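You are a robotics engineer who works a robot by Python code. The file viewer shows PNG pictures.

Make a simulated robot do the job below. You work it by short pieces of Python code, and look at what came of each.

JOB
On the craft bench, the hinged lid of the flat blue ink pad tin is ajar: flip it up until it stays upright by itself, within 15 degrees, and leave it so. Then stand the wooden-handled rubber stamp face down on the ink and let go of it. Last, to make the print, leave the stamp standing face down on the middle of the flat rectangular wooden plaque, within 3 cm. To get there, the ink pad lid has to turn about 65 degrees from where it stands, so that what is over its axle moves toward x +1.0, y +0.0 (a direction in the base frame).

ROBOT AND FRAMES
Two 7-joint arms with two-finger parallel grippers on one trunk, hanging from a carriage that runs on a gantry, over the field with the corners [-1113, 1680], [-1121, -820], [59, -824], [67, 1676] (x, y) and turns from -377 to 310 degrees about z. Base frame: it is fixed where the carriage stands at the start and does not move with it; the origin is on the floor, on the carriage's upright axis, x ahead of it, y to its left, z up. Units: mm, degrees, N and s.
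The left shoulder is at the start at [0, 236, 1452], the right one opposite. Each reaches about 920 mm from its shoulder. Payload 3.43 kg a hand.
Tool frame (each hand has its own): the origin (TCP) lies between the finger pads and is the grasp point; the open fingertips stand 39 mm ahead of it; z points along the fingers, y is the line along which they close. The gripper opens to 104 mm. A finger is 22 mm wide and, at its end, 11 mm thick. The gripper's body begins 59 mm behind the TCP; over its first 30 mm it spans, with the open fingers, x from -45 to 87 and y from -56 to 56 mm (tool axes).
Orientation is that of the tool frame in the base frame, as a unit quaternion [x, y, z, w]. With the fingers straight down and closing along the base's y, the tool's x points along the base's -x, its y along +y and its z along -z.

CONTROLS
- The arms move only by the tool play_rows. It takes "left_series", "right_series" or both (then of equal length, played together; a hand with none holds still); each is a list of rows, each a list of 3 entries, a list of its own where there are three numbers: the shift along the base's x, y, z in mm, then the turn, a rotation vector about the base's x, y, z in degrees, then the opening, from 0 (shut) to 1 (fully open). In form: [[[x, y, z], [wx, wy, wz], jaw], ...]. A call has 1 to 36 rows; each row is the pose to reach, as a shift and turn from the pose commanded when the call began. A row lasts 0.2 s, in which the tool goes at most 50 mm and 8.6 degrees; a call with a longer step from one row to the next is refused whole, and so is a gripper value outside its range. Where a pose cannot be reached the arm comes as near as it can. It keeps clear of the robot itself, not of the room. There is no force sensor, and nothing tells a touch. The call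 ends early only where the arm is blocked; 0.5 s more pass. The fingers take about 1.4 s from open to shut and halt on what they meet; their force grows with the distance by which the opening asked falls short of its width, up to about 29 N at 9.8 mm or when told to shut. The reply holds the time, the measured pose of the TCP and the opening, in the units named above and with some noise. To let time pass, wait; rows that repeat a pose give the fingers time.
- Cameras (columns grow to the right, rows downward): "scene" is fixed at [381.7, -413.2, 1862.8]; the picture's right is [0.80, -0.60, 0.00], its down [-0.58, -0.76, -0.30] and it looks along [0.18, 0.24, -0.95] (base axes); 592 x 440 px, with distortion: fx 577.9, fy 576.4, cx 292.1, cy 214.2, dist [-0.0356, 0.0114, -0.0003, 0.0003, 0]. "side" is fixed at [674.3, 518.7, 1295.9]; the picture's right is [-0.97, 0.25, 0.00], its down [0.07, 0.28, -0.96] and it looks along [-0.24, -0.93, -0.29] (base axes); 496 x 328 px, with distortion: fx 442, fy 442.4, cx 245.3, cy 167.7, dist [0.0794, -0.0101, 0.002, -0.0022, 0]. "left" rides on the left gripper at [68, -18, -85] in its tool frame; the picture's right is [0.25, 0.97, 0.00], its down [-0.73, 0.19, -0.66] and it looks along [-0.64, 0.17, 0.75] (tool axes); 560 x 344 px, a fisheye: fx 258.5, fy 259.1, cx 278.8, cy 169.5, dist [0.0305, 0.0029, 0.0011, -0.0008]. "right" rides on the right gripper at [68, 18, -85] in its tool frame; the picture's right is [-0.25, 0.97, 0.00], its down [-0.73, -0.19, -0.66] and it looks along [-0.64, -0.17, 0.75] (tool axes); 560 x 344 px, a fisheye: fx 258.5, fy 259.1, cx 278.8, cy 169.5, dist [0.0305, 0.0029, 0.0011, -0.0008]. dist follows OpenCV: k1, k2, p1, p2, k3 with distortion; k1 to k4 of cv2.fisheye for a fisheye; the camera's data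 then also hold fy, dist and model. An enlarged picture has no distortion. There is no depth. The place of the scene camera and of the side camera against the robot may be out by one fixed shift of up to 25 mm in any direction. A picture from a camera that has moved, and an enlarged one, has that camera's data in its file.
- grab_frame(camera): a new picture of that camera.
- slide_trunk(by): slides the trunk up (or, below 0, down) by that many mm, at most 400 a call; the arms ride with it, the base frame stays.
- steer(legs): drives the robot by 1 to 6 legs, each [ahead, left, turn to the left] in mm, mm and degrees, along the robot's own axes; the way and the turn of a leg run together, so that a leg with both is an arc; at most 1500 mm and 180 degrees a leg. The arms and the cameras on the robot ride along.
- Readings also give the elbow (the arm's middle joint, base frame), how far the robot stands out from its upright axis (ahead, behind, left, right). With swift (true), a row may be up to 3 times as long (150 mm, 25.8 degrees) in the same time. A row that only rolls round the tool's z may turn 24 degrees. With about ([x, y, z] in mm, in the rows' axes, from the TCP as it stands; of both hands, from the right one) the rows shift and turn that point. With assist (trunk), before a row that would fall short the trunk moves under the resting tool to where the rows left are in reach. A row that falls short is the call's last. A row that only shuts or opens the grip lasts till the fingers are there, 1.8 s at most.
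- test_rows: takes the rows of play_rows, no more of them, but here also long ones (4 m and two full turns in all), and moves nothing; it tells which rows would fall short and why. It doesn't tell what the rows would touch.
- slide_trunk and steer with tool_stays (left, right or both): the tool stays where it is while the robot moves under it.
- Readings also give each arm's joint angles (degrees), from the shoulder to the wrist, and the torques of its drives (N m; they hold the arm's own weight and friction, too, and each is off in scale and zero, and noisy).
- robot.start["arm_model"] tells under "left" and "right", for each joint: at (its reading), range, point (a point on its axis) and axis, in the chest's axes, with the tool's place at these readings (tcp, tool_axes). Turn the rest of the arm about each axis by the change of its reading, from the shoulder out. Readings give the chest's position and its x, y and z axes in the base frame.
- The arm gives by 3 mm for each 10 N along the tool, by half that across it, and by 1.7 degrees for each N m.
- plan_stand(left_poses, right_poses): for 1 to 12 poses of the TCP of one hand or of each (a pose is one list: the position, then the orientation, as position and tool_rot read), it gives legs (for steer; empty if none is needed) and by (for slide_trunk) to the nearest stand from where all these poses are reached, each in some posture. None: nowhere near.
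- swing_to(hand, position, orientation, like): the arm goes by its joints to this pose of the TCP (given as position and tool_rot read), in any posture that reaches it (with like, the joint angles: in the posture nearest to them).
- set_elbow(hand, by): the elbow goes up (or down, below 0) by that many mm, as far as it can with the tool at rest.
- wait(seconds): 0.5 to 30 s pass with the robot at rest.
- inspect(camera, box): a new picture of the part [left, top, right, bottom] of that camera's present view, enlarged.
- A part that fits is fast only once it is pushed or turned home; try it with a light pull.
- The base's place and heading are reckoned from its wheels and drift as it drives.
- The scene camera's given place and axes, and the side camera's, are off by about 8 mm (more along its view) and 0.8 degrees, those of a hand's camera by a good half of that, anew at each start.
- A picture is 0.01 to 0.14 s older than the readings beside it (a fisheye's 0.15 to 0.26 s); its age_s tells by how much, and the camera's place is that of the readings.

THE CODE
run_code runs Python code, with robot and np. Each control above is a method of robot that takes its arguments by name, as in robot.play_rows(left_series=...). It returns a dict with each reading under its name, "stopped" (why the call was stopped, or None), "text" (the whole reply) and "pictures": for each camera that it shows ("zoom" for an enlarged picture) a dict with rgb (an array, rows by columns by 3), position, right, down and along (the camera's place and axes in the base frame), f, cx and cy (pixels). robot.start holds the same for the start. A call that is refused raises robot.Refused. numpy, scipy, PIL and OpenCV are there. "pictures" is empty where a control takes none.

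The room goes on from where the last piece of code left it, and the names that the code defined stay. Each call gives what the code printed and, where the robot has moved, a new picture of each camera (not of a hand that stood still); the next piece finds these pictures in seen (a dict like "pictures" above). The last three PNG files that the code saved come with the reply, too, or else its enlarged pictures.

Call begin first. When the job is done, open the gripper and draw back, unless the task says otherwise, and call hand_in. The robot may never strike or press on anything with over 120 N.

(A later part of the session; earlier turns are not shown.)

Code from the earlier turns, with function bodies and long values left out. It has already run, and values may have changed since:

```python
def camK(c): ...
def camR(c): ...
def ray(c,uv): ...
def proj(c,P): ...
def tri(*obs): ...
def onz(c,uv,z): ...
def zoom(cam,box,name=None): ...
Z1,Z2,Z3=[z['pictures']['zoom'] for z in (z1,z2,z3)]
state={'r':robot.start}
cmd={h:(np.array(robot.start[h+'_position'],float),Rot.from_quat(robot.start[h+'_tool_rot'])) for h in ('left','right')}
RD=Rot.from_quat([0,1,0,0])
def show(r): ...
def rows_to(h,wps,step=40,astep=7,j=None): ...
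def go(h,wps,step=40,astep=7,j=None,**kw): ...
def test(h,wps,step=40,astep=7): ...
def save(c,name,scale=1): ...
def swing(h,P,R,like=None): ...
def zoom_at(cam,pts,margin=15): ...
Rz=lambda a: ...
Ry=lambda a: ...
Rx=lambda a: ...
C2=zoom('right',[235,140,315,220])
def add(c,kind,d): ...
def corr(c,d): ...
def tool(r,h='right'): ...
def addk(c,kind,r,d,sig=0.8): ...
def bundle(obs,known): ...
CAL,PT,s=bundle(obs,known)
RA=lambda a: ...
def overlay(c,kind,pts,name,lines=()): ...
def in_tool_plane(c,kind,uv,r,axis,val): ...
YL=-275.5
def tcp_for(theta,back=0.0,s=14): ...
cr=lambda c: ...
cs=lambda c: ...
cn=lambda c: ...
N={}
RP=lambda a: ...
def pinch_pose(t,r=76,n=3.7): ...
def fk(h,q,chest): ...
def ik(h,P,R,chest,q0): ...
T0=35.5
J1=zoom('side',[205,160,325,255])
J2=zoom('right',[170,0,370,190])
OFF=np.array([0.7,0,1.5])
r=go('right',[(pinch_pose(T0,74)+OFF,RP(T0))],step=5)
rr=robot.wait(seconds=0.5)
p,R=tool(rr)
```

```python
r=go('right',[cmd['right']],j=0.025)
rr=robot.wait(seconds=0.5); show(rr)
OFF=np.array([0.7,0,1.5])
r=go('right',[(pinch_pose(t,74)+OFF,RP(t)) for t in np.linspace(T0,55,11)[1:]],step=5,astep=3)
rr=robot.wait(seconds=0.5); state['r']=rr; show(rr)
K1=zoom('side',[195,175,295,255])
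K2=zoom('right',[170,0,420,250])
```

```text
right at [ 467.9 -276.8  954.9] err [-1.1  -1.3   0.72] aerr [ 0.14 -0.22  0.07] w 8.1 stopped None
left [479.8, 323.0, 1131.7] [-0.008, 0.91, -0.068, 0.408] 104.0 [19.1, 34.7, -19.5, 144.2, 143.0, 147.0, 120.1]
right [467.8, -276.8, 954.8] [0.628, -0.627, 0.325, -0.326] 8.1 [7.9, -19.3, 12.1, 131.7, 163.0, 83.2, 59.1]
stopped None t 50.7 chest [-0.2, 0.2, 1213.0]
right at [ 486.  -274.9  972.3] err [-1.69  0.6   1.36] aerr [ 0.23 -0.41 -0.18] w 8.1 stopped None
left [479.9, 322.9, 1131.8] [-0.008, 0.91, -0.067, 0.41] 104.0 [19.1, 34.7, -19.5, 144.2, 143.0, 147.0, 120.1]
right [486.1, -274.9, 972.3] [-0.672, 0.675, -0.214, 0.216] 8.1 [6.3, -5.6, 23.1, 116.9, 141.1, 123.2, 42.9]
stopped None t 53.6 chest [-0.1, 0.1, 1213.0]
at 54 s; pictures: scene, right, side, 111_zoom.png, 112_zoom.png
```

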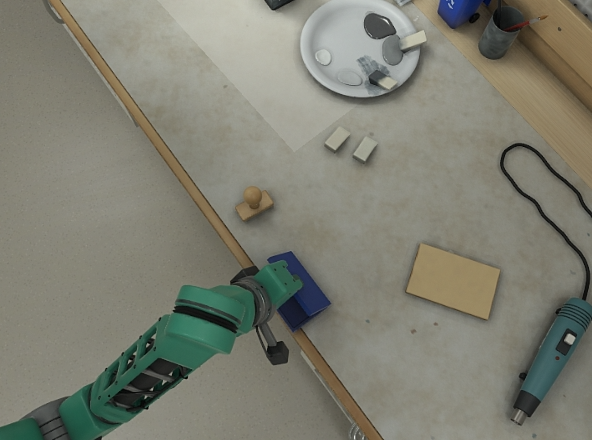

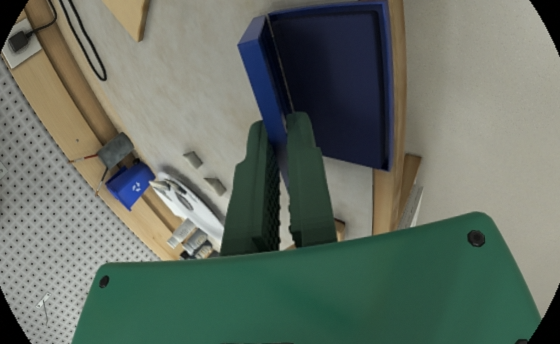

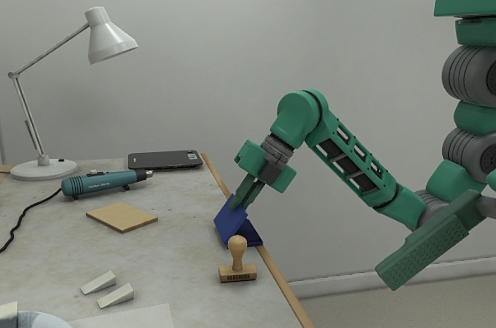

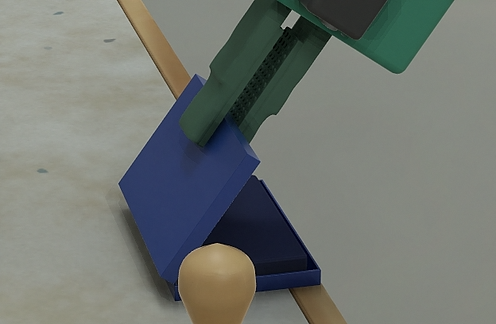

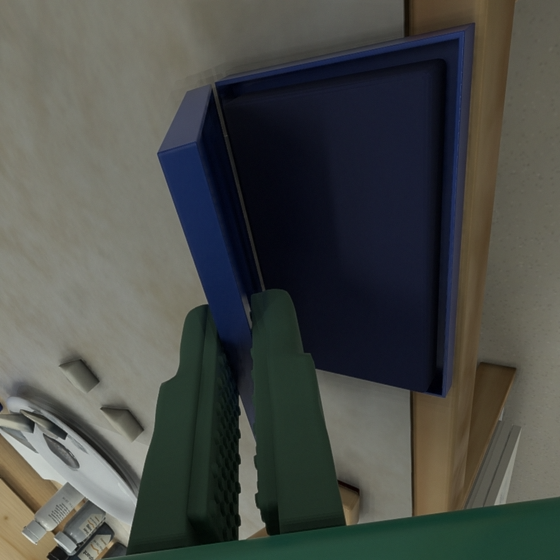

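```python
OFF=np.array([1.2,0,0.0])
r=go('right',[(pinch_pose(t,74)+OFF,RP(t)) for t in np.linspace(55,91,19)[1:]],step=5,astep=3)
rr=robot.wait(seconds=0.5); state['r']=rr; show(rr)
K3=zoom('side',[185,175,285,255])
K4=zoom('right',[170,0,420,250])
```

```text
right at [ 531.8 -275.3  983.1] err [-0.79  0.2   2.48] aerr [ 0.16 -0.51 -0.16] w 8.1 stopped None
left [480.6, 321.6, 1135.0] [-0.008, 0.91, -0.067, 0.41] 104.0 [19.1, 33.7, -16.8, 142.8, 142.4, 147.9, 119.6]
right [531.7, -275.3, 983.2] [-0.706, 0.708, 0.004, -0.002] 8.1 [4.3, 6.4, 71.8, 39.7, 104.6, 165.2, 10.5]
stopped None t 58.2 chest [0.4, -0.9, 1211.9]
at 58 s; pictures: scene, right, side, 116_zoom.png, 117_zoom.png
```

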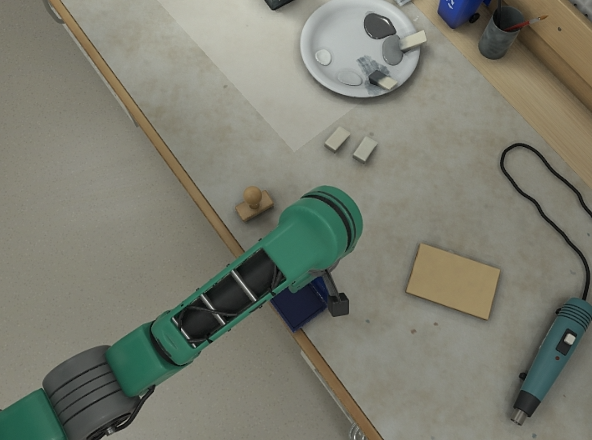

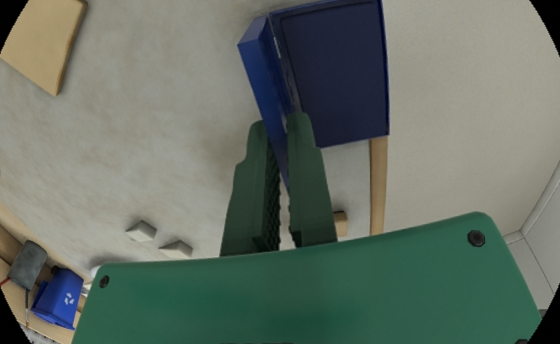

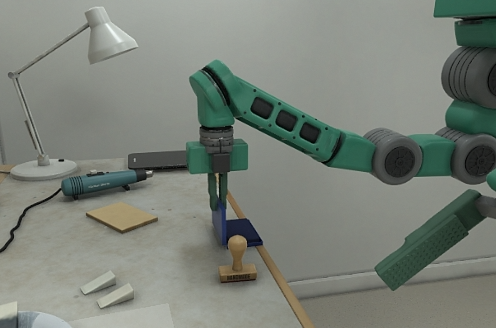

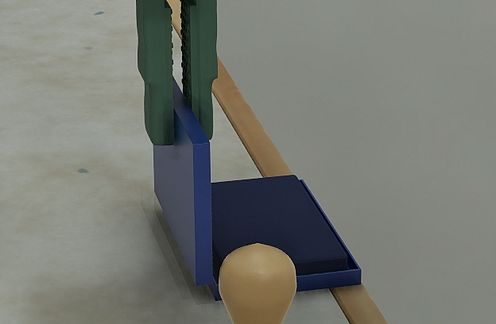

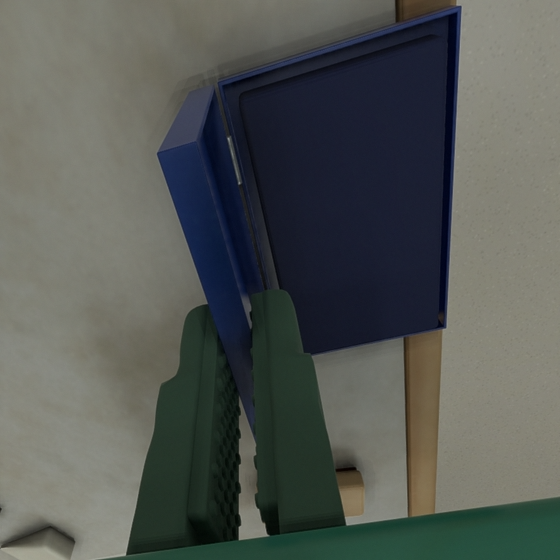

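```python
p,R=cmd['right']
r=go('right',[(p+[0,0,-1.2],R)],step=1)
r=go('right',[cmd['right']],j=0.3)
rr=robot.wait(seconds=0.5); show(rr)
r=robot.slide_trunk(by=110); state['r']=r; show(r)
cmd['right']=(cmd['right'][0]+[0,0,110],cmd['right'][1]); cmd['left']=tool(r,'left')
r=robot.slide_trunk(by=130,tool_stays='right'); state['r']=r; show(r); cmd['left']=tool(r,'left')
rr=robot.wait(seconds=1.5); state['r']=rr
L1=zoom('side',[190,185,280,290])
L2=zoom_at('right',np.array([[454,-331,900],[454,-220,900],[535,-331,980],[535,-220,980]]),margin=15)
```

```text
right at [ 532.2 -275.3  983.1] err [-0.39  0.2   3.68] aerr [ 0.16 -0.19 -0.16] w 8.1 stopped None
right at [ 530.8 -275.3  979.1] err [-1.79  0.2  -0.32] aerr [ 0.16 -0.19 -0.16] w 31.2 stopped None
left [479.3, 322.5, 1132.3] [-0.008, 0.91, -0.067, 0.409] 104.0 [19.1, 33.1, -16.9, 143.0, 143.2, 146.7, 120.3]
right [531.0, -275.3, 979.4] [-0.706, 0.708, 0.006, -0.004] 31.2 [4.3, 5.7, 72.5, 38.5, 107.8, 161.8, 13.6]
stopped None t 60.6 chest [-0.2, 0.7, 1214.4]
left [479.7, 322.6, 1243.3] [-0.008, 0.91, -0.067, 0.409] 104.0 [19.1, 33.6, -16.7, 142.8, 142.4, 147.8, 119.6]
right [530.4, -274.5, 1087.8] [-0.706, 0.708, 0.006, -0.004] 31.2 [4.3, 5.4, 74.6, 36.3, 109.2, 160.2, 15.0]
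stopped None t 62.6 chest [-0.8, -0.9, 1320.8]
left [480.1, 322.9, 1372.4] [-0.008, 0.91, -0.066, 0.409] 104.0 [19.1, 34.3, -18.1, 143.4, 142.5, 147.7, 119.7]
right [530.6, -274.9, 1088.0] [-0.706, 0.708, 0.006, -0.004] 31.2 [4.3, 4.2, 50.1, 53.1, 127.1, 138.6, 32.9]
stopped None t 65.2 chest [-0.3, -0.7, 1450.7]
at 67 s; pictures: scene, right, left, side, 125_zoom.png, 127_zoom.png
```

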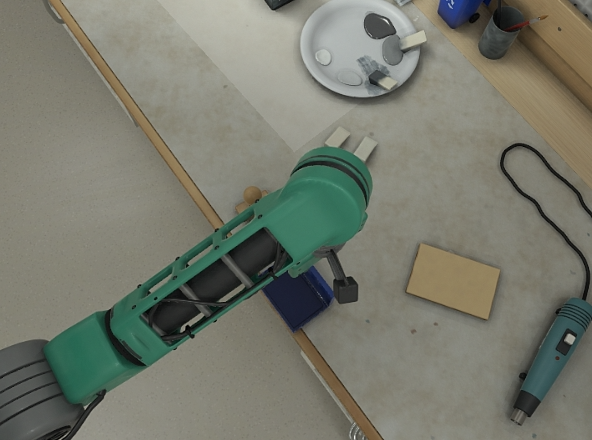

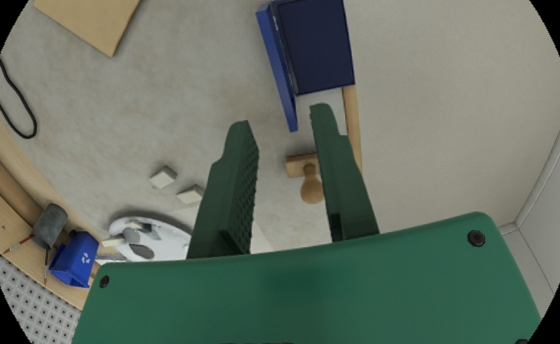

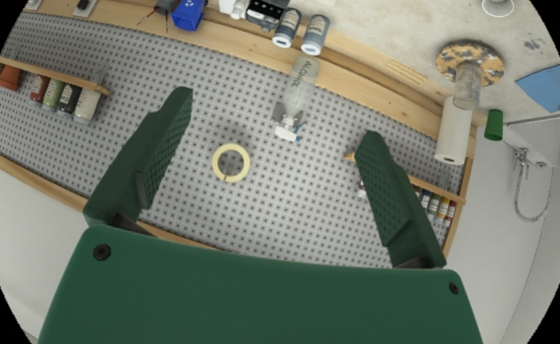

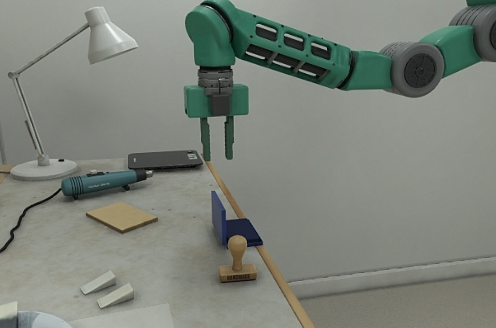

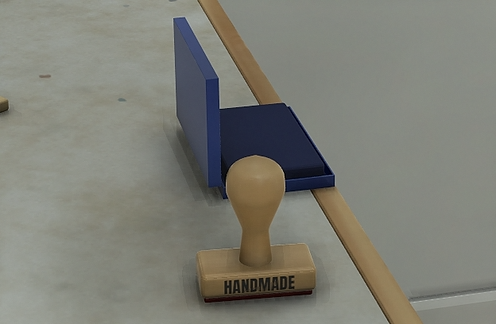

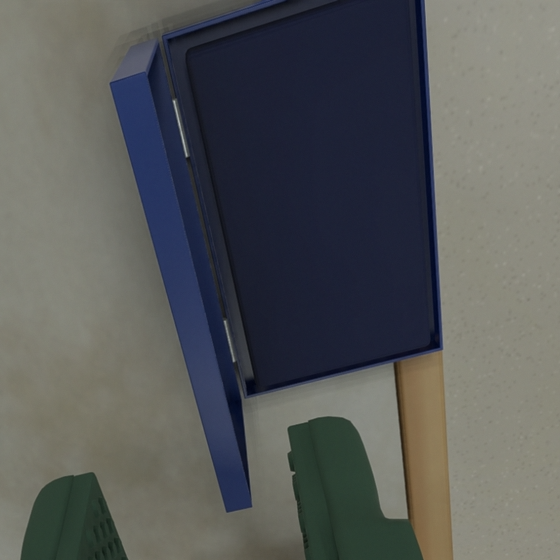

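```python
M={}
M['LFm']=tri((cs(L1),(173,18)),(cr(L2),(110,83)))
M['LFp']=tri((cs(L1),(206,80)),(cr(L2),(226,512)))
M['RFp']=tri((cs(L1),(219,79)),(cr(L2),(251,508)))
M['LBm']=tri((cs(L1),(177,117)),(cr(L2),(132,46)))
M['BFp']=tri((cs(L1),(335,175)),(cr(L2),(442,350)))
M['BBp']=tri((cs(L1),(220,186)),(cr(L2),(246,397)))
M['padFp']=tri((cs(L1),(324,167)),(cr(L2),(432,346)))
for k,v in M.items(): print(k,v)
d=M['LFm'][0]-M['LBm'][0]; print('angle',np.degrees(np.arctan2(d[2],-d[0])))
def ony(c,uv,y):
    o,d=ray(c,uv); return o+d*(y-o[1])/d[1]
print('LBp',ony(cs(L1),(208,187),-220.5))
print('pad top +y edge',ony(cs(L1),(300,168),-226),'far edge',ony(cs(L1),(284,103),-326))
print('stamp top',ony(cs(L1),(256,155),PT['K'][1]),'knob l/r',ony(cs(L1),(226,184),PT['K'][1]),ony(cs(L1),(285,184),PT['K'][1]))
print('neck',ony(cs(L1),(242,232),PT['K'][1]),ony(cs(L1),(269,232),PT['K'][1]))
print('rubber bottom',onz(cs(L1),(205,303),899),onz(cs(L1),(311,294),899))
for uv in [(92,182),(441,140),(456,256),(127,294)]: print(onz(cr(C2),uv,914))
r=go('right',[((530,-117,1050),RP(90))],step=25,j=0.6)
rr=robot.wait(seconds=0.7); state['r']=rr; show(rr)
K=PT['K']
L3=zoom_at('right',np.array([K+[-35,0,-55],K+[35,0,-55],K+[0,20,20],K+[0,-20,-55]]),margin=15)
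L4=zoom('side',[200,215,280,295])
```

```text
LFm (array([ 534.92, -331.63,  979.05]), array([0.01, 0.01]))
LFp (array([ 535.38, -220.7 ,  977.93]), array([0.24, 0.24]))
RFp (array([ 527.71, -220.15,  978.02]), array([0.36, 0.36]))
LBm (array([ 533.59, -331.61,  907.1 ]), array([0.08, 0.08]))
BFp (array([ 454.14, -220.64,  906.21]), array([0.28, 0.28]))
BBp (array([ 525.91, -221.98,  906.86]), array([1.06, 1.06]))
padFp (array([ 459.18, -225.19,  910.42]), array([0.57, 0.57]))
angle 91.05657153765488
LBp [ 534.78 -220.5   907.89]
pad top +y edge [ 475.1  -226.    911.05] far edge [ 459.2 -326.   912.1]
stamp top [ 529.62 -116.72  975.66] knob l/r [ 545.91 -116.72  960.83] [ 513.72 -116.72  956.96]
neck [ 537.39 -116.72  931.6 ] [ 522.5  -116.72  929.65]
rubber bottom [ 560.38 -104.88  899.  ] [503.48 -99.84 899.  ]
[ 559.23 -134.68  914.  ]
[ 497.84 -128.42  914.  ]
[ 500.85 -101.12  914.  ]
[ 562.03 -107.18  914.  ]
right at [ 529.1 -116.1 1047.6] err [-0.9  0.9 -2.4] aerr [ 0.    0.16 -0.16] w 62.1 stopped None
left [480.2, 322.9, 1372.8] [-0.008, 0.91, -0.067, 0.409] 104.0 [19.1, 34.4, -18.1, 143.4, 142.4, 147.8, 119.6]
right [529.0, -116.4, 1047.7] [-0.706, 0.708, 0.001, -0.001] 62.1 [-12.6, 8.2, 40.0, 55.5, 132.7, 130.7, 55.2]
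stopped None t 69.2 chest [-0.3, -0.7, 1450.7]
at 69 s; pictures: scene, right, side, 132_zoom.png, 133_zoom.png
```

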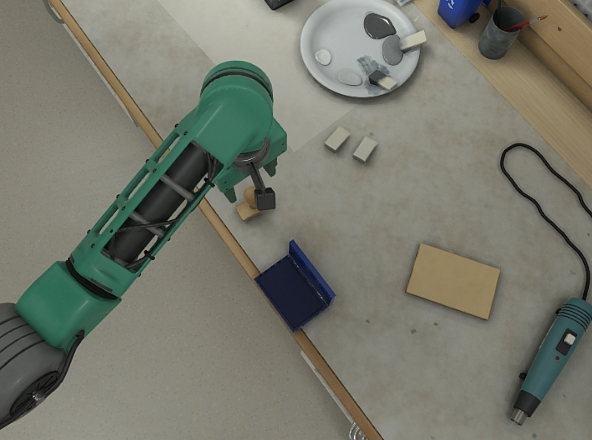

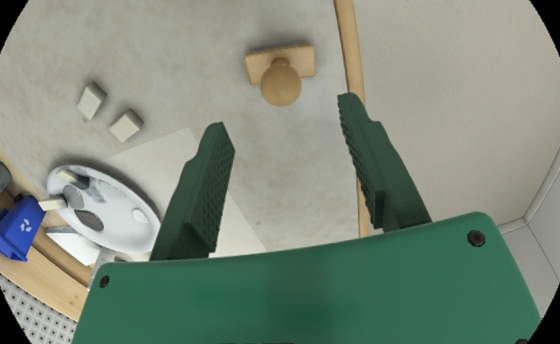

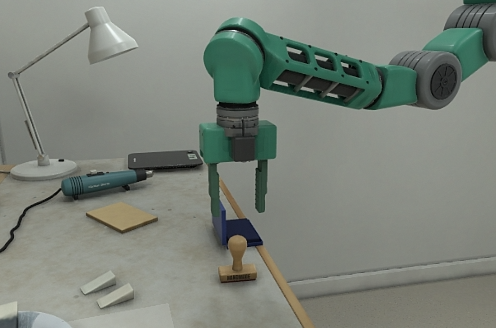

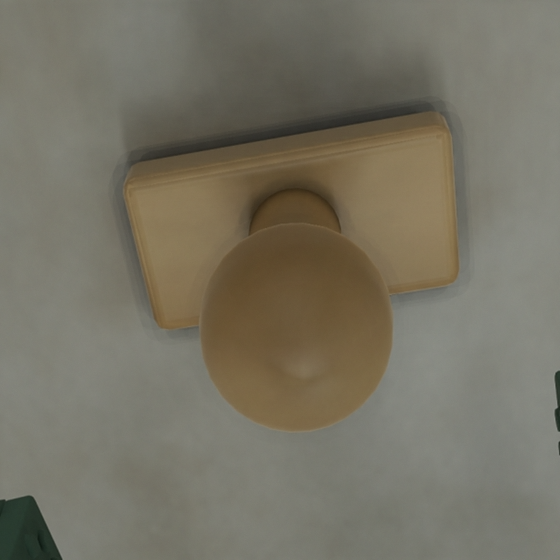

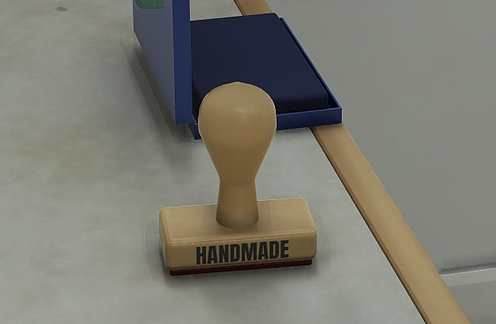

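```python
Kt=tri((cr(L3),(296,327)),(cs(L4),(238,121)),(cr(C2),(272,411)),(cn(Z1),(214,64))); print(Kt)
cs4=[onz(cr(L3),uv,916) for uv in [(124,185),(451,126),(460,283),(158,331)]]
print(np.array(cs4),np.mean(cs4,0))
dv=(cs4[0]-cs4[1]+cs4[3]-cs4[2]); yaw=np.degrees(np.arctan2(dv[1],dv[0])); print(yaw)
KX,KY=Kt[0][:2]
RG=Rz(90+yaw)*RD
PADC=np.array([490.0,-275.8]); PLQ=np.mean([PT[k] for k in ('P1','P2','P3','P4')],0); print(PLQ)
test('right',[((KX,KY,962),RG),((KX,KY,1075),RG),((*PADC,1075),RD),((*PADC,974),RD),((*PADC,1085),RD),((PLQ[0],PLQ[1],1085),Rz(33)*RD),((PLQ[0],PLQ[1],970),Rz(33)*RD)],step=150,astep=25)
r=go('right',[((KX+1,KY,1020),RG),((KX+1,KY,962),RG)],step=10)
rr=robot.wait(seconds=0.5); state['r']=rr; show(rr)
L5=zoom('side',[195,195,285,295])
L6=zoom('right',[190,40,380,230])
```

```text
(array([ 530.16, -116.75,  958.5 ]), array([0.83, 0.56, 0.52, 0.52]))
[[ 558.6  -135.29  916.  ]
 [ 497.56 -129.72  916.  ]
 [ 500.5  -101.02  916.  ]
 [ 561.64 -106.96  916.  ]] [ 529.57 -118.25  916.  ]
-5.387558983609816
[ 718.63 -420.81  908.52]
right hand would fall short: row 10, 11 (row 10: the arm is stretched; short by 53.0 mm and 7.0 degrees; no clear posture reaches the last pose from here; with assist the robot looks for a place from which the rows are in reach)
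right at [ 529.9 -117.1  961.5] err [-1.26 -0.35 -0.5 ] aerr [-0.16  0.01 -0.13] w 62.1 stopped None
left [480.2, 322.9, 1372.8] [-0.008, 0.91, -0.067, 0.409] 104.0 [19.1, 34.4, -18.1, 143.4, 142.4, 147.8, 119.6]
right [529.8, -117.3, 961.5] [-0.672, 0.74, -0.001, -0.001] 62.1 [-12.7, 11.4, 28.5, 53.3, 142.2, 114.0, 70.6]
stopped None t 72.2 chest [-0.3, -0.7, 1450.6]
at 72 s; pictures: scene, right, side, 138_zoom.png, 139_zoom.png
```

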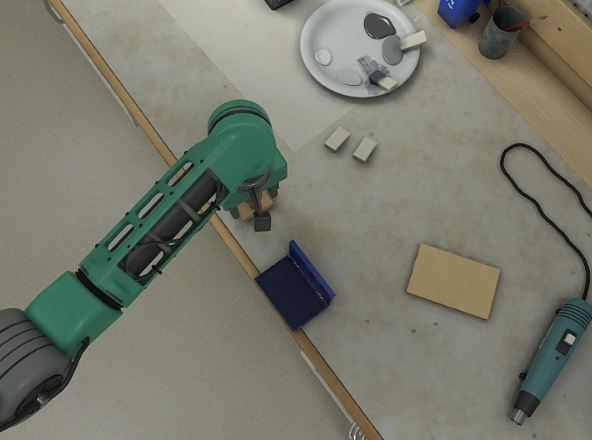

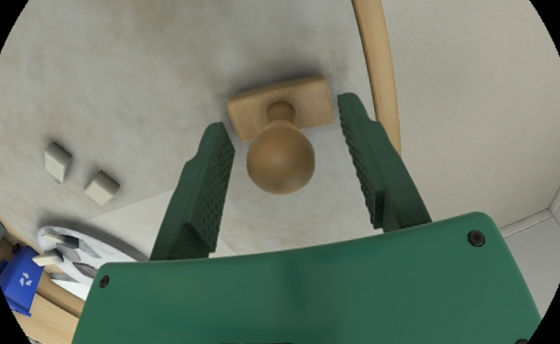

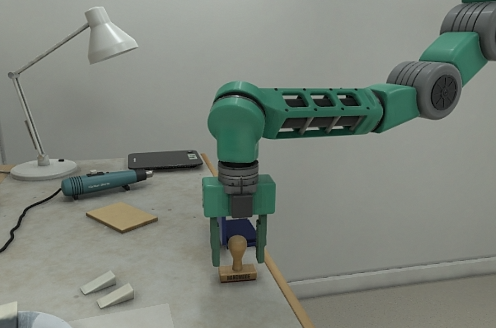

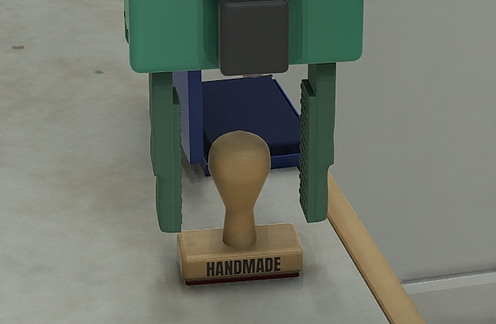

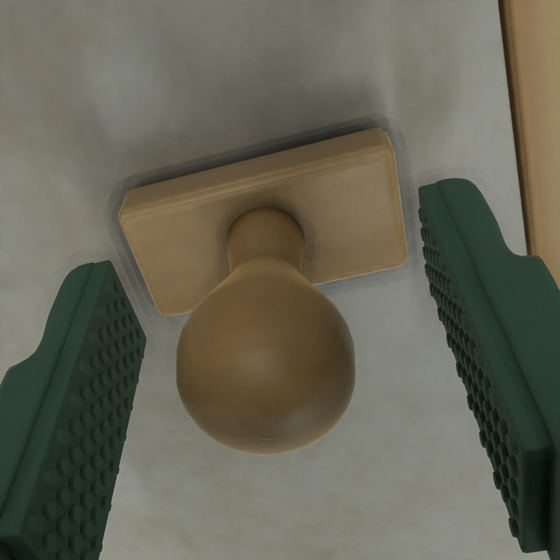

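```python
print(in_tool_plane(L6,'right',(266,363),rr,2,2))
r=go('right',[cmd['right']],j=0.36)
r=go('right',[cmd['right']],j=0.2)
rr=robot.wait(seconds=0.5); show(rr); GRASP=rr
L7=zoom('right',[190,40,380,230])
p,R=cmd['right']
r=go('right',[(p+[0,0,10],R)],step=4)
r=go('right',[(p+[0,0,110],R)],step=15)
rr=robot.wait(seconds=0.5); state['r']=rr; show(rr)
L8=zoom('right',[190,40,380,230])
L9=zoom('side',[190,125,290,235])
```

```text
[2.25 0.01 2.  ]
right at [ 529.8 -117.3  961.5] err [-1.36 -0.55 -0.5 ] aerr [-0.16  0.01 -0.13] w 36.8 stopped None
right at [ 529.7 -117.3  961.2] err [-1.46 -0.55 -0.8 ] aerr [-0.16  0.01 -0.13] w 31.5 stopped None
left [480.1, 322.9, 1372.8] [-0.008, 0.91, -0.066, 0.409] 104.0 [19.1, 34.4, -18.1, 143.4, 142.4, 147.8, 119.6]
right [529.8, -117.3, 961.3] [-0.672, 0.74, -0.001, -0.001] 31.5 [-12.7, 11.4, 28.5, 53.2, 142.2, 114.0, 70.6]
stopped None t 74.7 chest [-0.3, -0.7, 1450.6]
right at [ 529.7 -116.6  971.3] err [-1.46  0.15 -0.7 ] aerr [-0.16  0.01 -0.13] w 31.5 stopped None
right at [ 531.7 -115.2 1071.8] err [ 0.54  1.55 -0.2 ] aerr [-0.16  0.01 -0.13] w 31.5 stopped None
left [480.1, 322.9, 1372.8] [-0.008, 0.91, -0.067, 0.409] 104.0 [19.1, 34.4, -18.1, 143.4, 142.4, 147.8, 119.6]
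right [530.6, -115.7, 1071.1] [-0.672, 0.74, -0.001, -0.001] 31.5 [-12.8, 8.8, 41.1, 56.5, 129.3, 135.2, 57.8]
stopped None t 78.1 chest [-0.3, -0.7, 1450.7]
at 78 s; pictures: scene, right, side, 144_zoom.png, 148_zoom.png, 149_zoom.png
```

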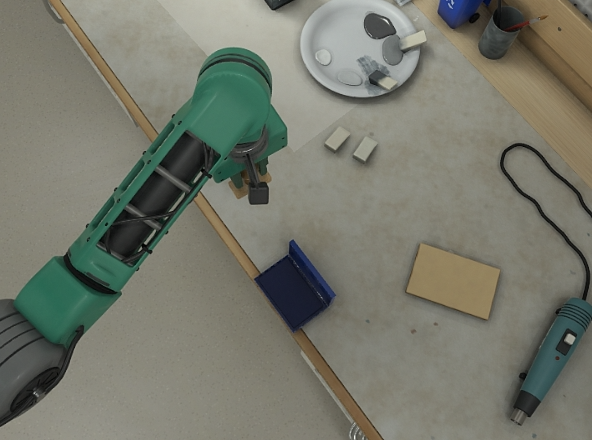

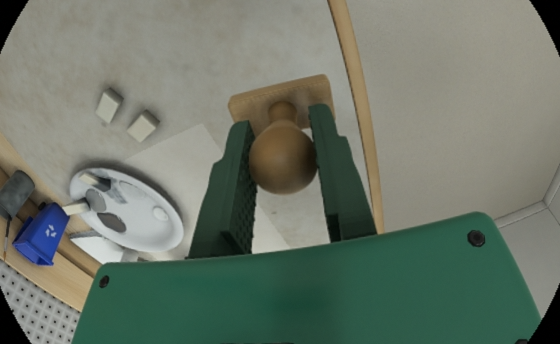

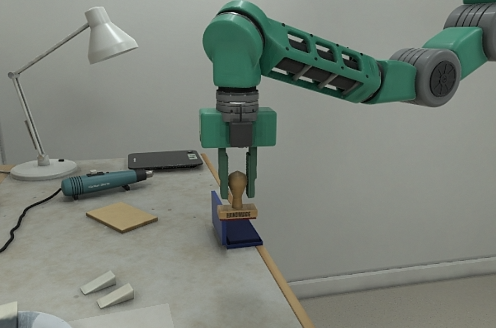

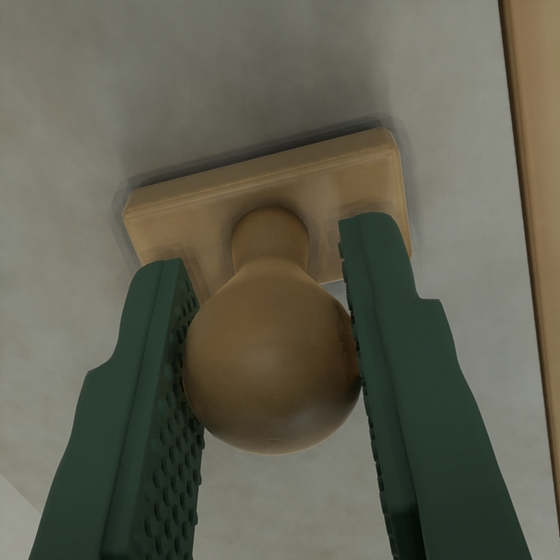

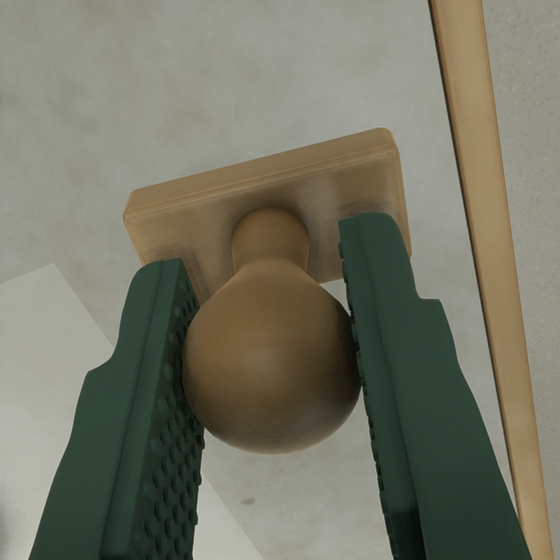

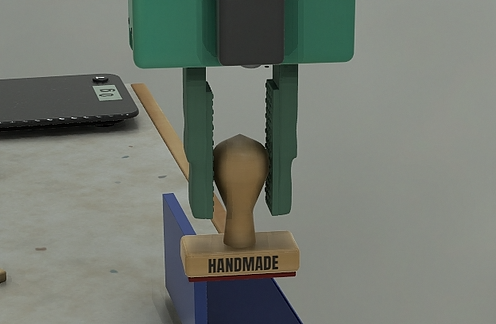

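```python
r=go('right',[((491.5,-200,1072),Rz(40)*RD),((491.5,PADC[1],1072),RD)],step=15,astep=6)
r=go('right',[((492,PADC[1],986),RD)],step=8)
rr=robot.wait(seconds=0.6); state['r']=rr; show(rr)
M1=zoom('side',[195,185,285,260])
M2=zoom('right',[160,10,400,230])
```

```text
right at [ 490.4 -275.9 1071.6] err [-1.1 -0.1 -0.4] aerr [ 0.23  0.   -0.11] w 31.5 stopped None
right at [ 491.5 -276.6  986. ] err [-0.5 -0.8  0. ] aerr [0.23 0.   0.  ] w 31.5 stopped None
left [480.1, 322.9, 1372.8] [-0.008, 0.91, -0.067, 0.409] 104.0 [19.1, 33.9, -18.2, 143.6, 143.2, 146.8, 120.3]
right [491.3, -276.5, 985.6] [0.0, 1.0, 0.002, 0.0] 31.5 [4.7, 2.4, 25.6, 72.6, 136.1, 125.4, 131.2]
stopped None t 84.9 chest [-1.1, 0.4, 1453.2]
at 85 s; pictures: scene, right, side, 154_zoom.png, 155_zoom.png
```

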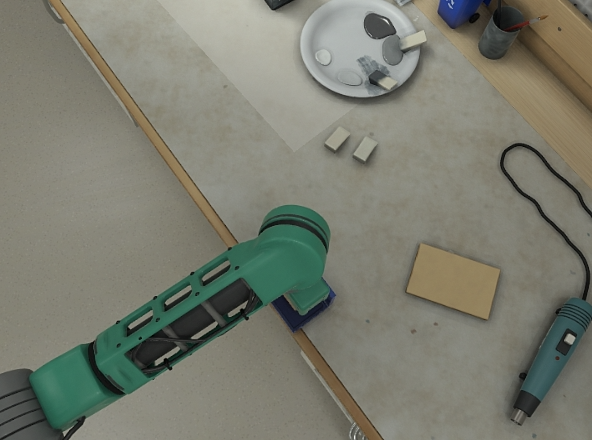

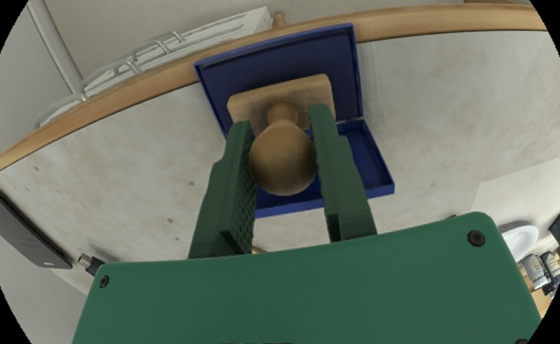

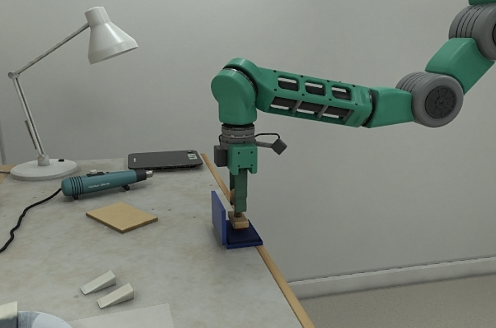

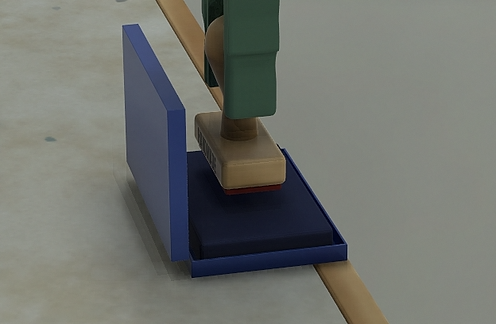

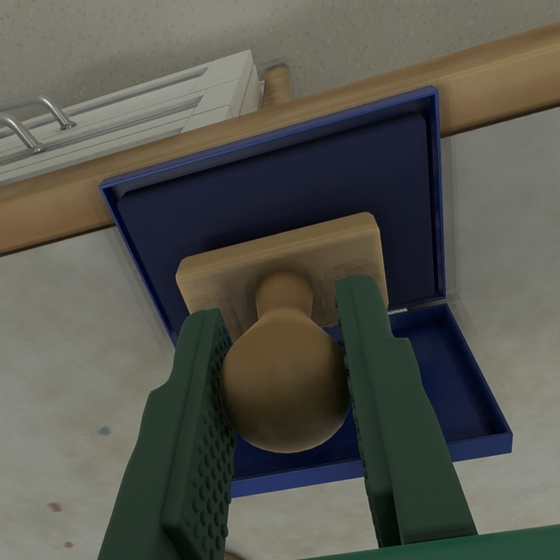

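```python
print('rubber',ony(cs(M1),(226,195),-248),ony(cs(M1),(281,190),-248),'pad',ony(cs(M1),(260,238),-226))
print(rr['right_joint torques'])
for z in (977,974.5,973,971.8):
    r=go('right',[((492,PADC[1],z),RD)],step=2)
    rr=robot.wait(seconds=0.5); print(z,rr['right_position'],rr['right_joint torques'])
    if z==977: M3=zoom('side',[215,205,275,255])
state['r']=rr
M4=zoom('side',[215,205,275,255])
M5=zoom('right',[190,40,380,230])
```

```text
rubber [ 503.27 -248.    923.58] [ 477.54 -248.    923.21] pad [ 492.97 -226.    911.34]
[0.45, 12.82, 16.85, 10.84, 0.27, 0.09, -0.13]
right at [ 491.8 -276.1  977. ] err [-0.2 -0.3  0. ] aerr [0.23 0.   0.  ] w 31.5 stopped None
977 [491.8, -276.1, 977.2] [0.61, 12.1, 16.42, 10.93, 0.24, 0.11, -0.16]
right at [ 491.8 -276.1  974.6] err [-0.2 -0.3  0.1] aerr [0.23 0.   0.  ] w 31.5 stopped None
974.5 [491.9, -276.1, 974.6] [0.61, 11.63, 15.93, 9.85, 0.14, -0.08, -0.07]
right at [ 491.9 -276.1  974.6] err [-0.1 -0.3  1.6] aerr [0.23 0.   0.  ] w 31.5 stopped None
973 [491.9, -276.2, 974.6] [1.68, 10.96, 15.12, 8.64, -0.12, -0.38, -0.13]
right at [ 491.  -276.9  974.5] err [-1.  -1.1  2.7] aerr [ 0.23 -0.11  0.  ] w 31.5 stopped None
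971.8 [490.8, -276.9, 974.5] [0.99, 10.52, 14.01, 8.1, 0.06, -0.13, -0.16]
at 90 s; pictures: scene, right, side, 159_zoom.png, 166_zoom.png, 167_zoom.png
```

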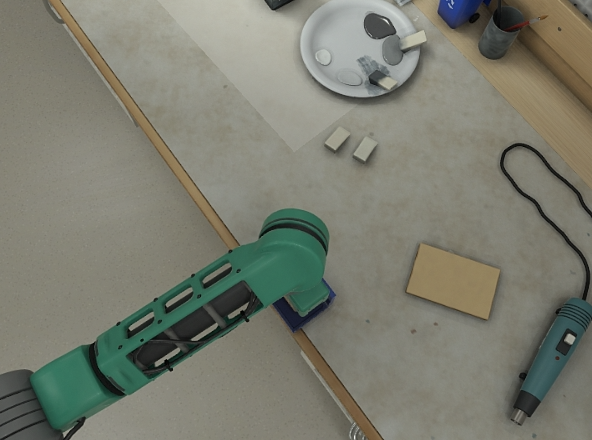

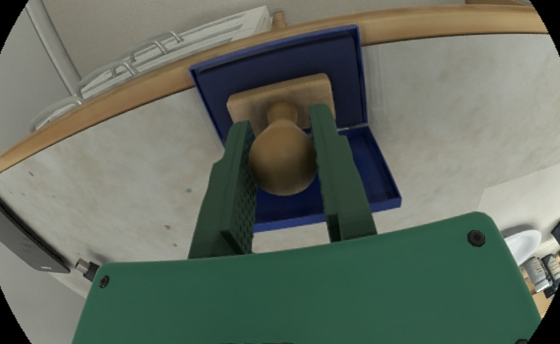

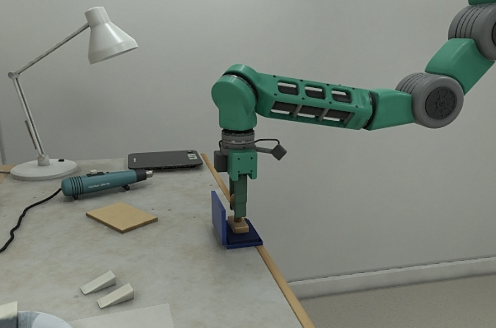

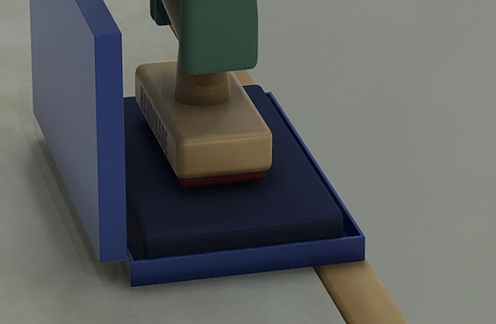

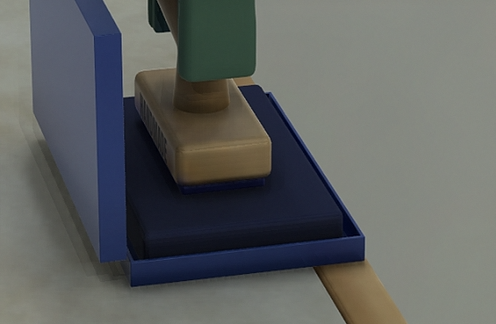

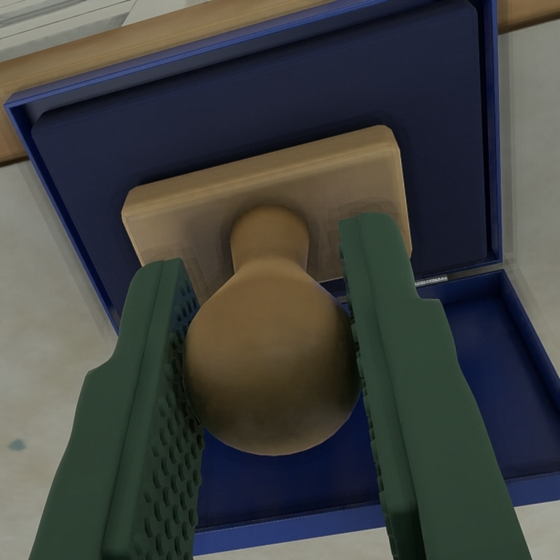

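```python
r=go('right',[((492,PADC[1],974.2),RD)],step=2)
r=go('right',[cmd['right']],j=0.6)
robot.wait(seconds=0.5)
r=go('right',[((492,PADC[1],1075),RD)],step=12)
rr=robot.wait(seconds=3); state['r']=rr; show(rr)
N1=zoom('side',[195,180,285,260])
N2=zoom_at('right',np.array([[454,-331,900],[454,-220,900],[535,-331,980],[535,-220,980]]),margin=15)
print(robot.plan_stand(right_poses=[[*PLQ[:2],972,*(Rz(33)*RD).as_quat()],[*PLQ[:2],1075,*(Rz(33)*RD).as_quat()]]))
for dz in (0,-60,-120,-160,-200):
    ch=np.array([0,0,1453+dz]); q=np.array(rr['right_joint angles'],float); print(dz)
    for P,R in [((490,-276,1085),RD),((*PLQ[:2],1085),Rz(33)*RD),((*PLQ[:2],971),Rz(33)*RD)]:
        q,e=ik('right',np.array(P),R,ch,q); print('  ',P,q,round(e,1))
```

```text
right at [ 490.5 -276.9  974.5] err [-1.5 -1.1  0.3] aerr [ 0.23 -0.23  0.  ] w 31.5 stopped None
right at [ 490.9 -277.4  972.1] err [-1.1 -1.6 -2.1] aerr [-0.11  0.23  0.  ] w 62.1 stopped None
right at [ 489.4 -275.3 1076.6] err [-2.6  0.5  1.6] aerr [-0.11  0.11  0.  ] w 62.1 stopped None
left [480.2, 322.9, 1372.8] [-0.008, 0.91, -0.067, 0.409] 104.0 [19.1, 33.9, -18.2, 143.6, 143.2, 146.8, 120.3]
right [489.5, -275.3, 1076.3] [0.0, 1.0, -0.001, -0.002] 62.1 [4.5, 0.0, 37.2, 74.3, 121.5, 145.7, 117.2]
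stopped None t 97.3 chest [-1.1, 0.4, 1453.2]
{'stopped': None, 'text': 'legs: [[58.2, -74.0, 0.0], [0.0, 0.0, 30.0]]\nby: -200.0', 'legs': [[58.2, -74.0, 0.0], [0.0, 0.0, 30.0]], 'by': -200.0, 'pictures': {}}
0
   (490, -276, 1085) [  4.67 -13.93  71.53  46.96 131.68 131.99 127.01] 0.0
   (np.float64(718.6323565730921), np.float64(-420.814905738568), 1085) [ 14.43  77.64 -13.08  18.77 153.71  89.29 106.28] 33.1
   (np.float64(718.6323565730921), np.float64(-420.814905738568), 971) [ 14.43  68.49 -13.08  18.77 160.12  71.7  112.7 ] 55.4
-60
   (490, -276, 1085) [  4.67 -13.89  80.79  42.92 124.7  141.79 120.03] 0.0
   (np.float64(718.6323565730921), np.float64(-420.814905738568), 1085) [ 14.43  82.45 -13.08  18.77 150.23  97.66 102.8 ] 26.4
   (np.float64(718.6323565730921), np.float64(-420.814905738568), 971) [ 14.43  73.3  -13.08  18.77 156.8   81.18 109.37] 42.0
-120
   (490, -276, 1085) [  4.68 -10.99  87.25  39.05 114.19 154.68 109.51] 0.0
   (np.float64(718.6323565730921), np.float64(-420.814905738568), 1085) [ 14.43  87.24 -13.08  18.77 146.77 105.28  99.34] 23.0
   (np.float64(718.6323565730921), np.float64(-420.814905738568), 971) [ 14.43  78.12 -13.08  18.77 153.36  90.16 105.93] 32.3
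-160
   (490, -276, 1085) [  4.68  -8.1   92.78  33.4  105.7  164.   101.02] 0.0
   (np.float64(718.6323565730921), np.float64(-420.814905738568), 1085) [ 14.43  90.43 -13.08  18.77 144.51 109.9   97.08] 22.5
   (np.float64(718.6323565730921), np.float64(-420.814905738568), 971) [ 14.43  81.33 -13.08  18.77 151.04  95.77 103.61] 27.7
-200
   (490, -276, 1085) [  4.68  -6.12  95.    32.84 105.7  164.   101.02] 14.6
   (np.float64(718.6323565730921), np.float64(-420.814905738568), 1085) [ 14.43  93.6  -13.08  18.77 142.33 114.12  94.9 ] 23.4
   (np.float64(718.6323565730921), np.float64(-420.814905738568), 971) [ 14.43  84.53 -13.08  18.77 148.72 101.06 101.29] 24.5
at 97 s; pictures: scene, right, side, 174_zoom.png, 176_zoom.png
```

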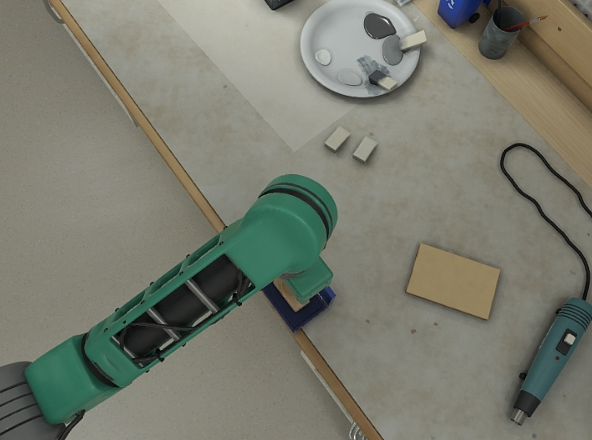

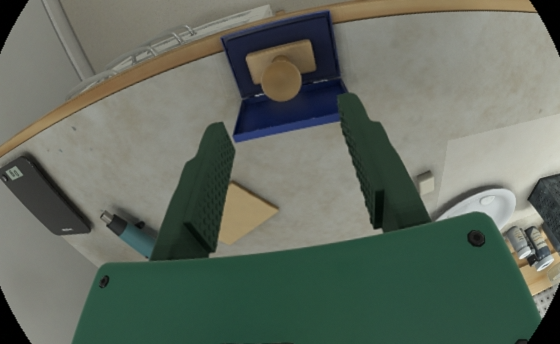

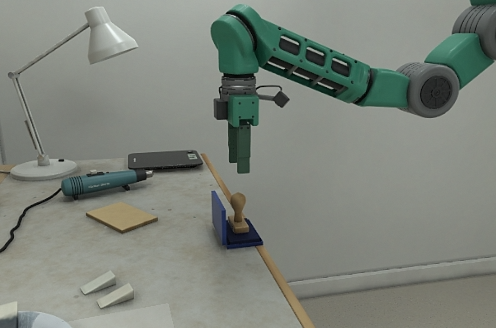

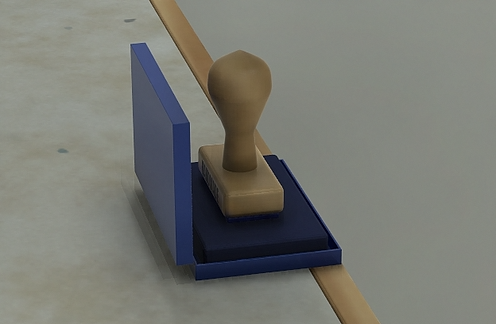

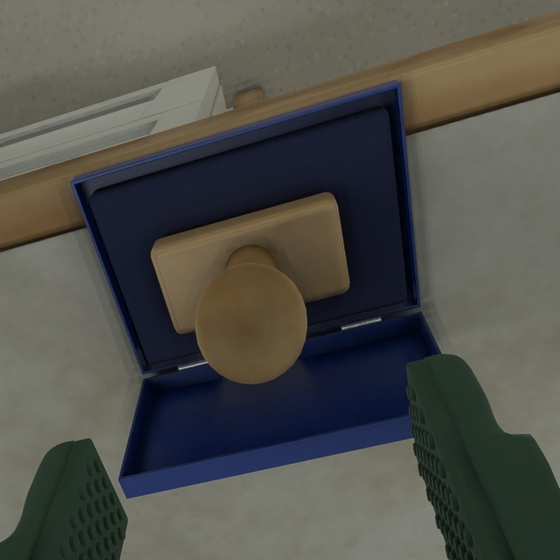

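```python
K2t=tri((cr(N2),(252,323)),(cs(N1),(240,83))); print(K2t)
kx,ky=K2t[0][:2]
r=go('right',[((kx+1.5,ky,1020),RD),((kx+1.5,ky,974.5),RD)],step=10)
rr=robot.wait(seconds=0.5); show(rr)
O1=zoom('right',[190,40,380,230])
```

```text
(array([ 490.29, -277.57,  973.63]), array([0.53, 0.53]))
right at [ 490.7 -276.3  973.3] err [-1.09  1.27 -1.2 ] aerr [-0.11  0.23  0.  ] w 62.1 stopped None
left [480.2, 322.9, 1372.8] [-0.008, 0.91, -0.067, 0.409] 104.0 [19.1, 33.9, -18.2, 143.6, 143.2, 146.8, 120.3]
right [490.4, -276.3, 973.3] [0.0, 1.0, -0.001, -0.002] 62.1 [4.7, 3.3, 23.2, 72.6, 137.0, 123.2, 132.5]
stopped None t 100.5 chest [-1.1, 0.4, 1453.2]
at 100 s; pictures: scene, right, side, 181_zoom.png
```

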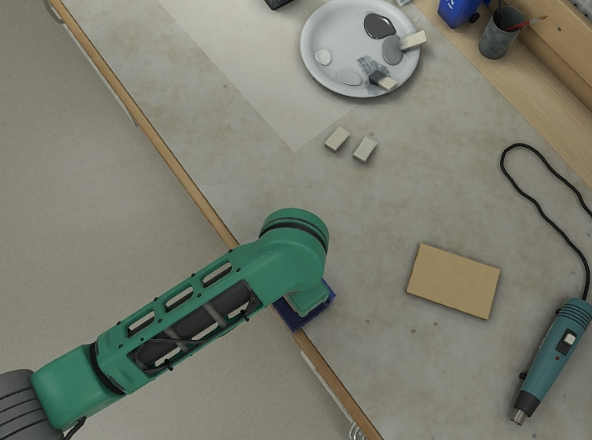

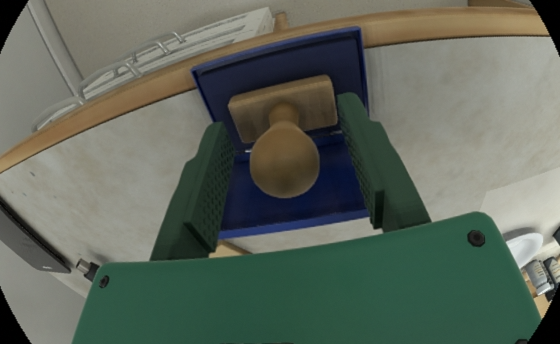

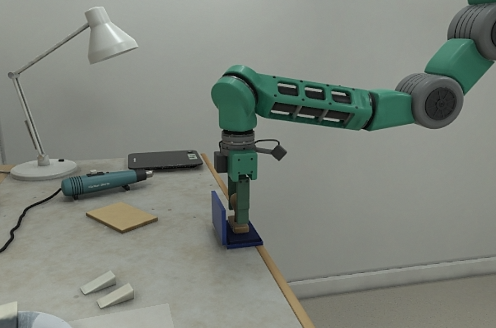

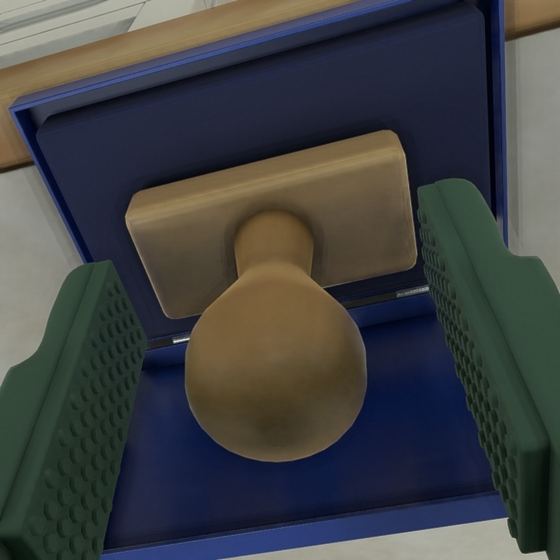

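```python
r=go('right',[cmd['right']],j=0.36)
r=go('right',[cmd['right']],j=0.2)
rr=robot.wait(seconds=0.5); show(rr); GRASP2=rr
p,R=cmd['right']
r=go('right',[(p+[0,0,10],R)],step=4)
r=go('right',[(p+[0,0,110],R)],step=15)
test('right',[((610,-340,1084),Rz(25)*RD)])
r=go('right',[((610,-340,1084),Rz(25)*RD)],step=15)
rr=robot.wait(seconds=0.5); state['r']=rr; show(rr)
O2=zoom('right',[190,40,380,230])
O3=zoom('side',[130,110,280,260])
```

```text
right at [ 490.4 -276.3  973.3] err [-1.39  1.27 -1.2 ] aerr [-0.11  0.23  0.  ] w 38.2 stopped None
right at [ 490.3 -276.2  973.1] err [-1.49  1.37 -1.4 ] aerr [-0.11  0.23  0.  ] w 31.3 stopped None
left [480.1, 322.9, 1372.8] [-0.008, 0.91, -0.067, 0.409] 104.0 [19.1, 33.9, -18.2, 143.6, 143.2, 146.8, 120.3]
right [490.4, -276.2, 973.2] [0.0, 1.0, -0.001, -0.002] 31.3 [4.7, 3.3, 23.2, 72.6, 137.0, 123.2, 132.5]
stopped None t 102.9 chest [-1.1, 0.4, 1453.2]
right at [ 490.6 -277.   984.6] err [-1.19  0.57  0.1 ] aerr [-0.11  0.11  0.  ] w 31.3 stopped None
right at [ 490.6 -276.6 1083.3] err [-1.19  0.97 -1.2 ] aerr [-0.11  0.11  0.  ] w 31.3 stopped None
every row is in reach
right at [ 608.5 -340.6 1082.8] err [-1.5 -0.6 -1.2] aerr [-0.09 -0.14 -0.29] w 31.3 stopped None
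left [480.2, 322.9, 1372.8] [-0.008, 0.91, -0.066, 0.409] 104.0 [19.1, 33.9, -18.2, 143.6, 143.2, 146.8, 120.3]
right [608.9, -340.3, 1083.2] [-0.214, 0.977, -0.001, 0.0] 31.3 [9.7, 32.7, 21.9, 47.5, 134.4, 127.7, 100.0]
stopped None t 108.6 chest [-1.1, 0.4, 1453.2]
at 109 s; pictures: scene, right, side, 191_zoom.png, 192_zoom.png
```

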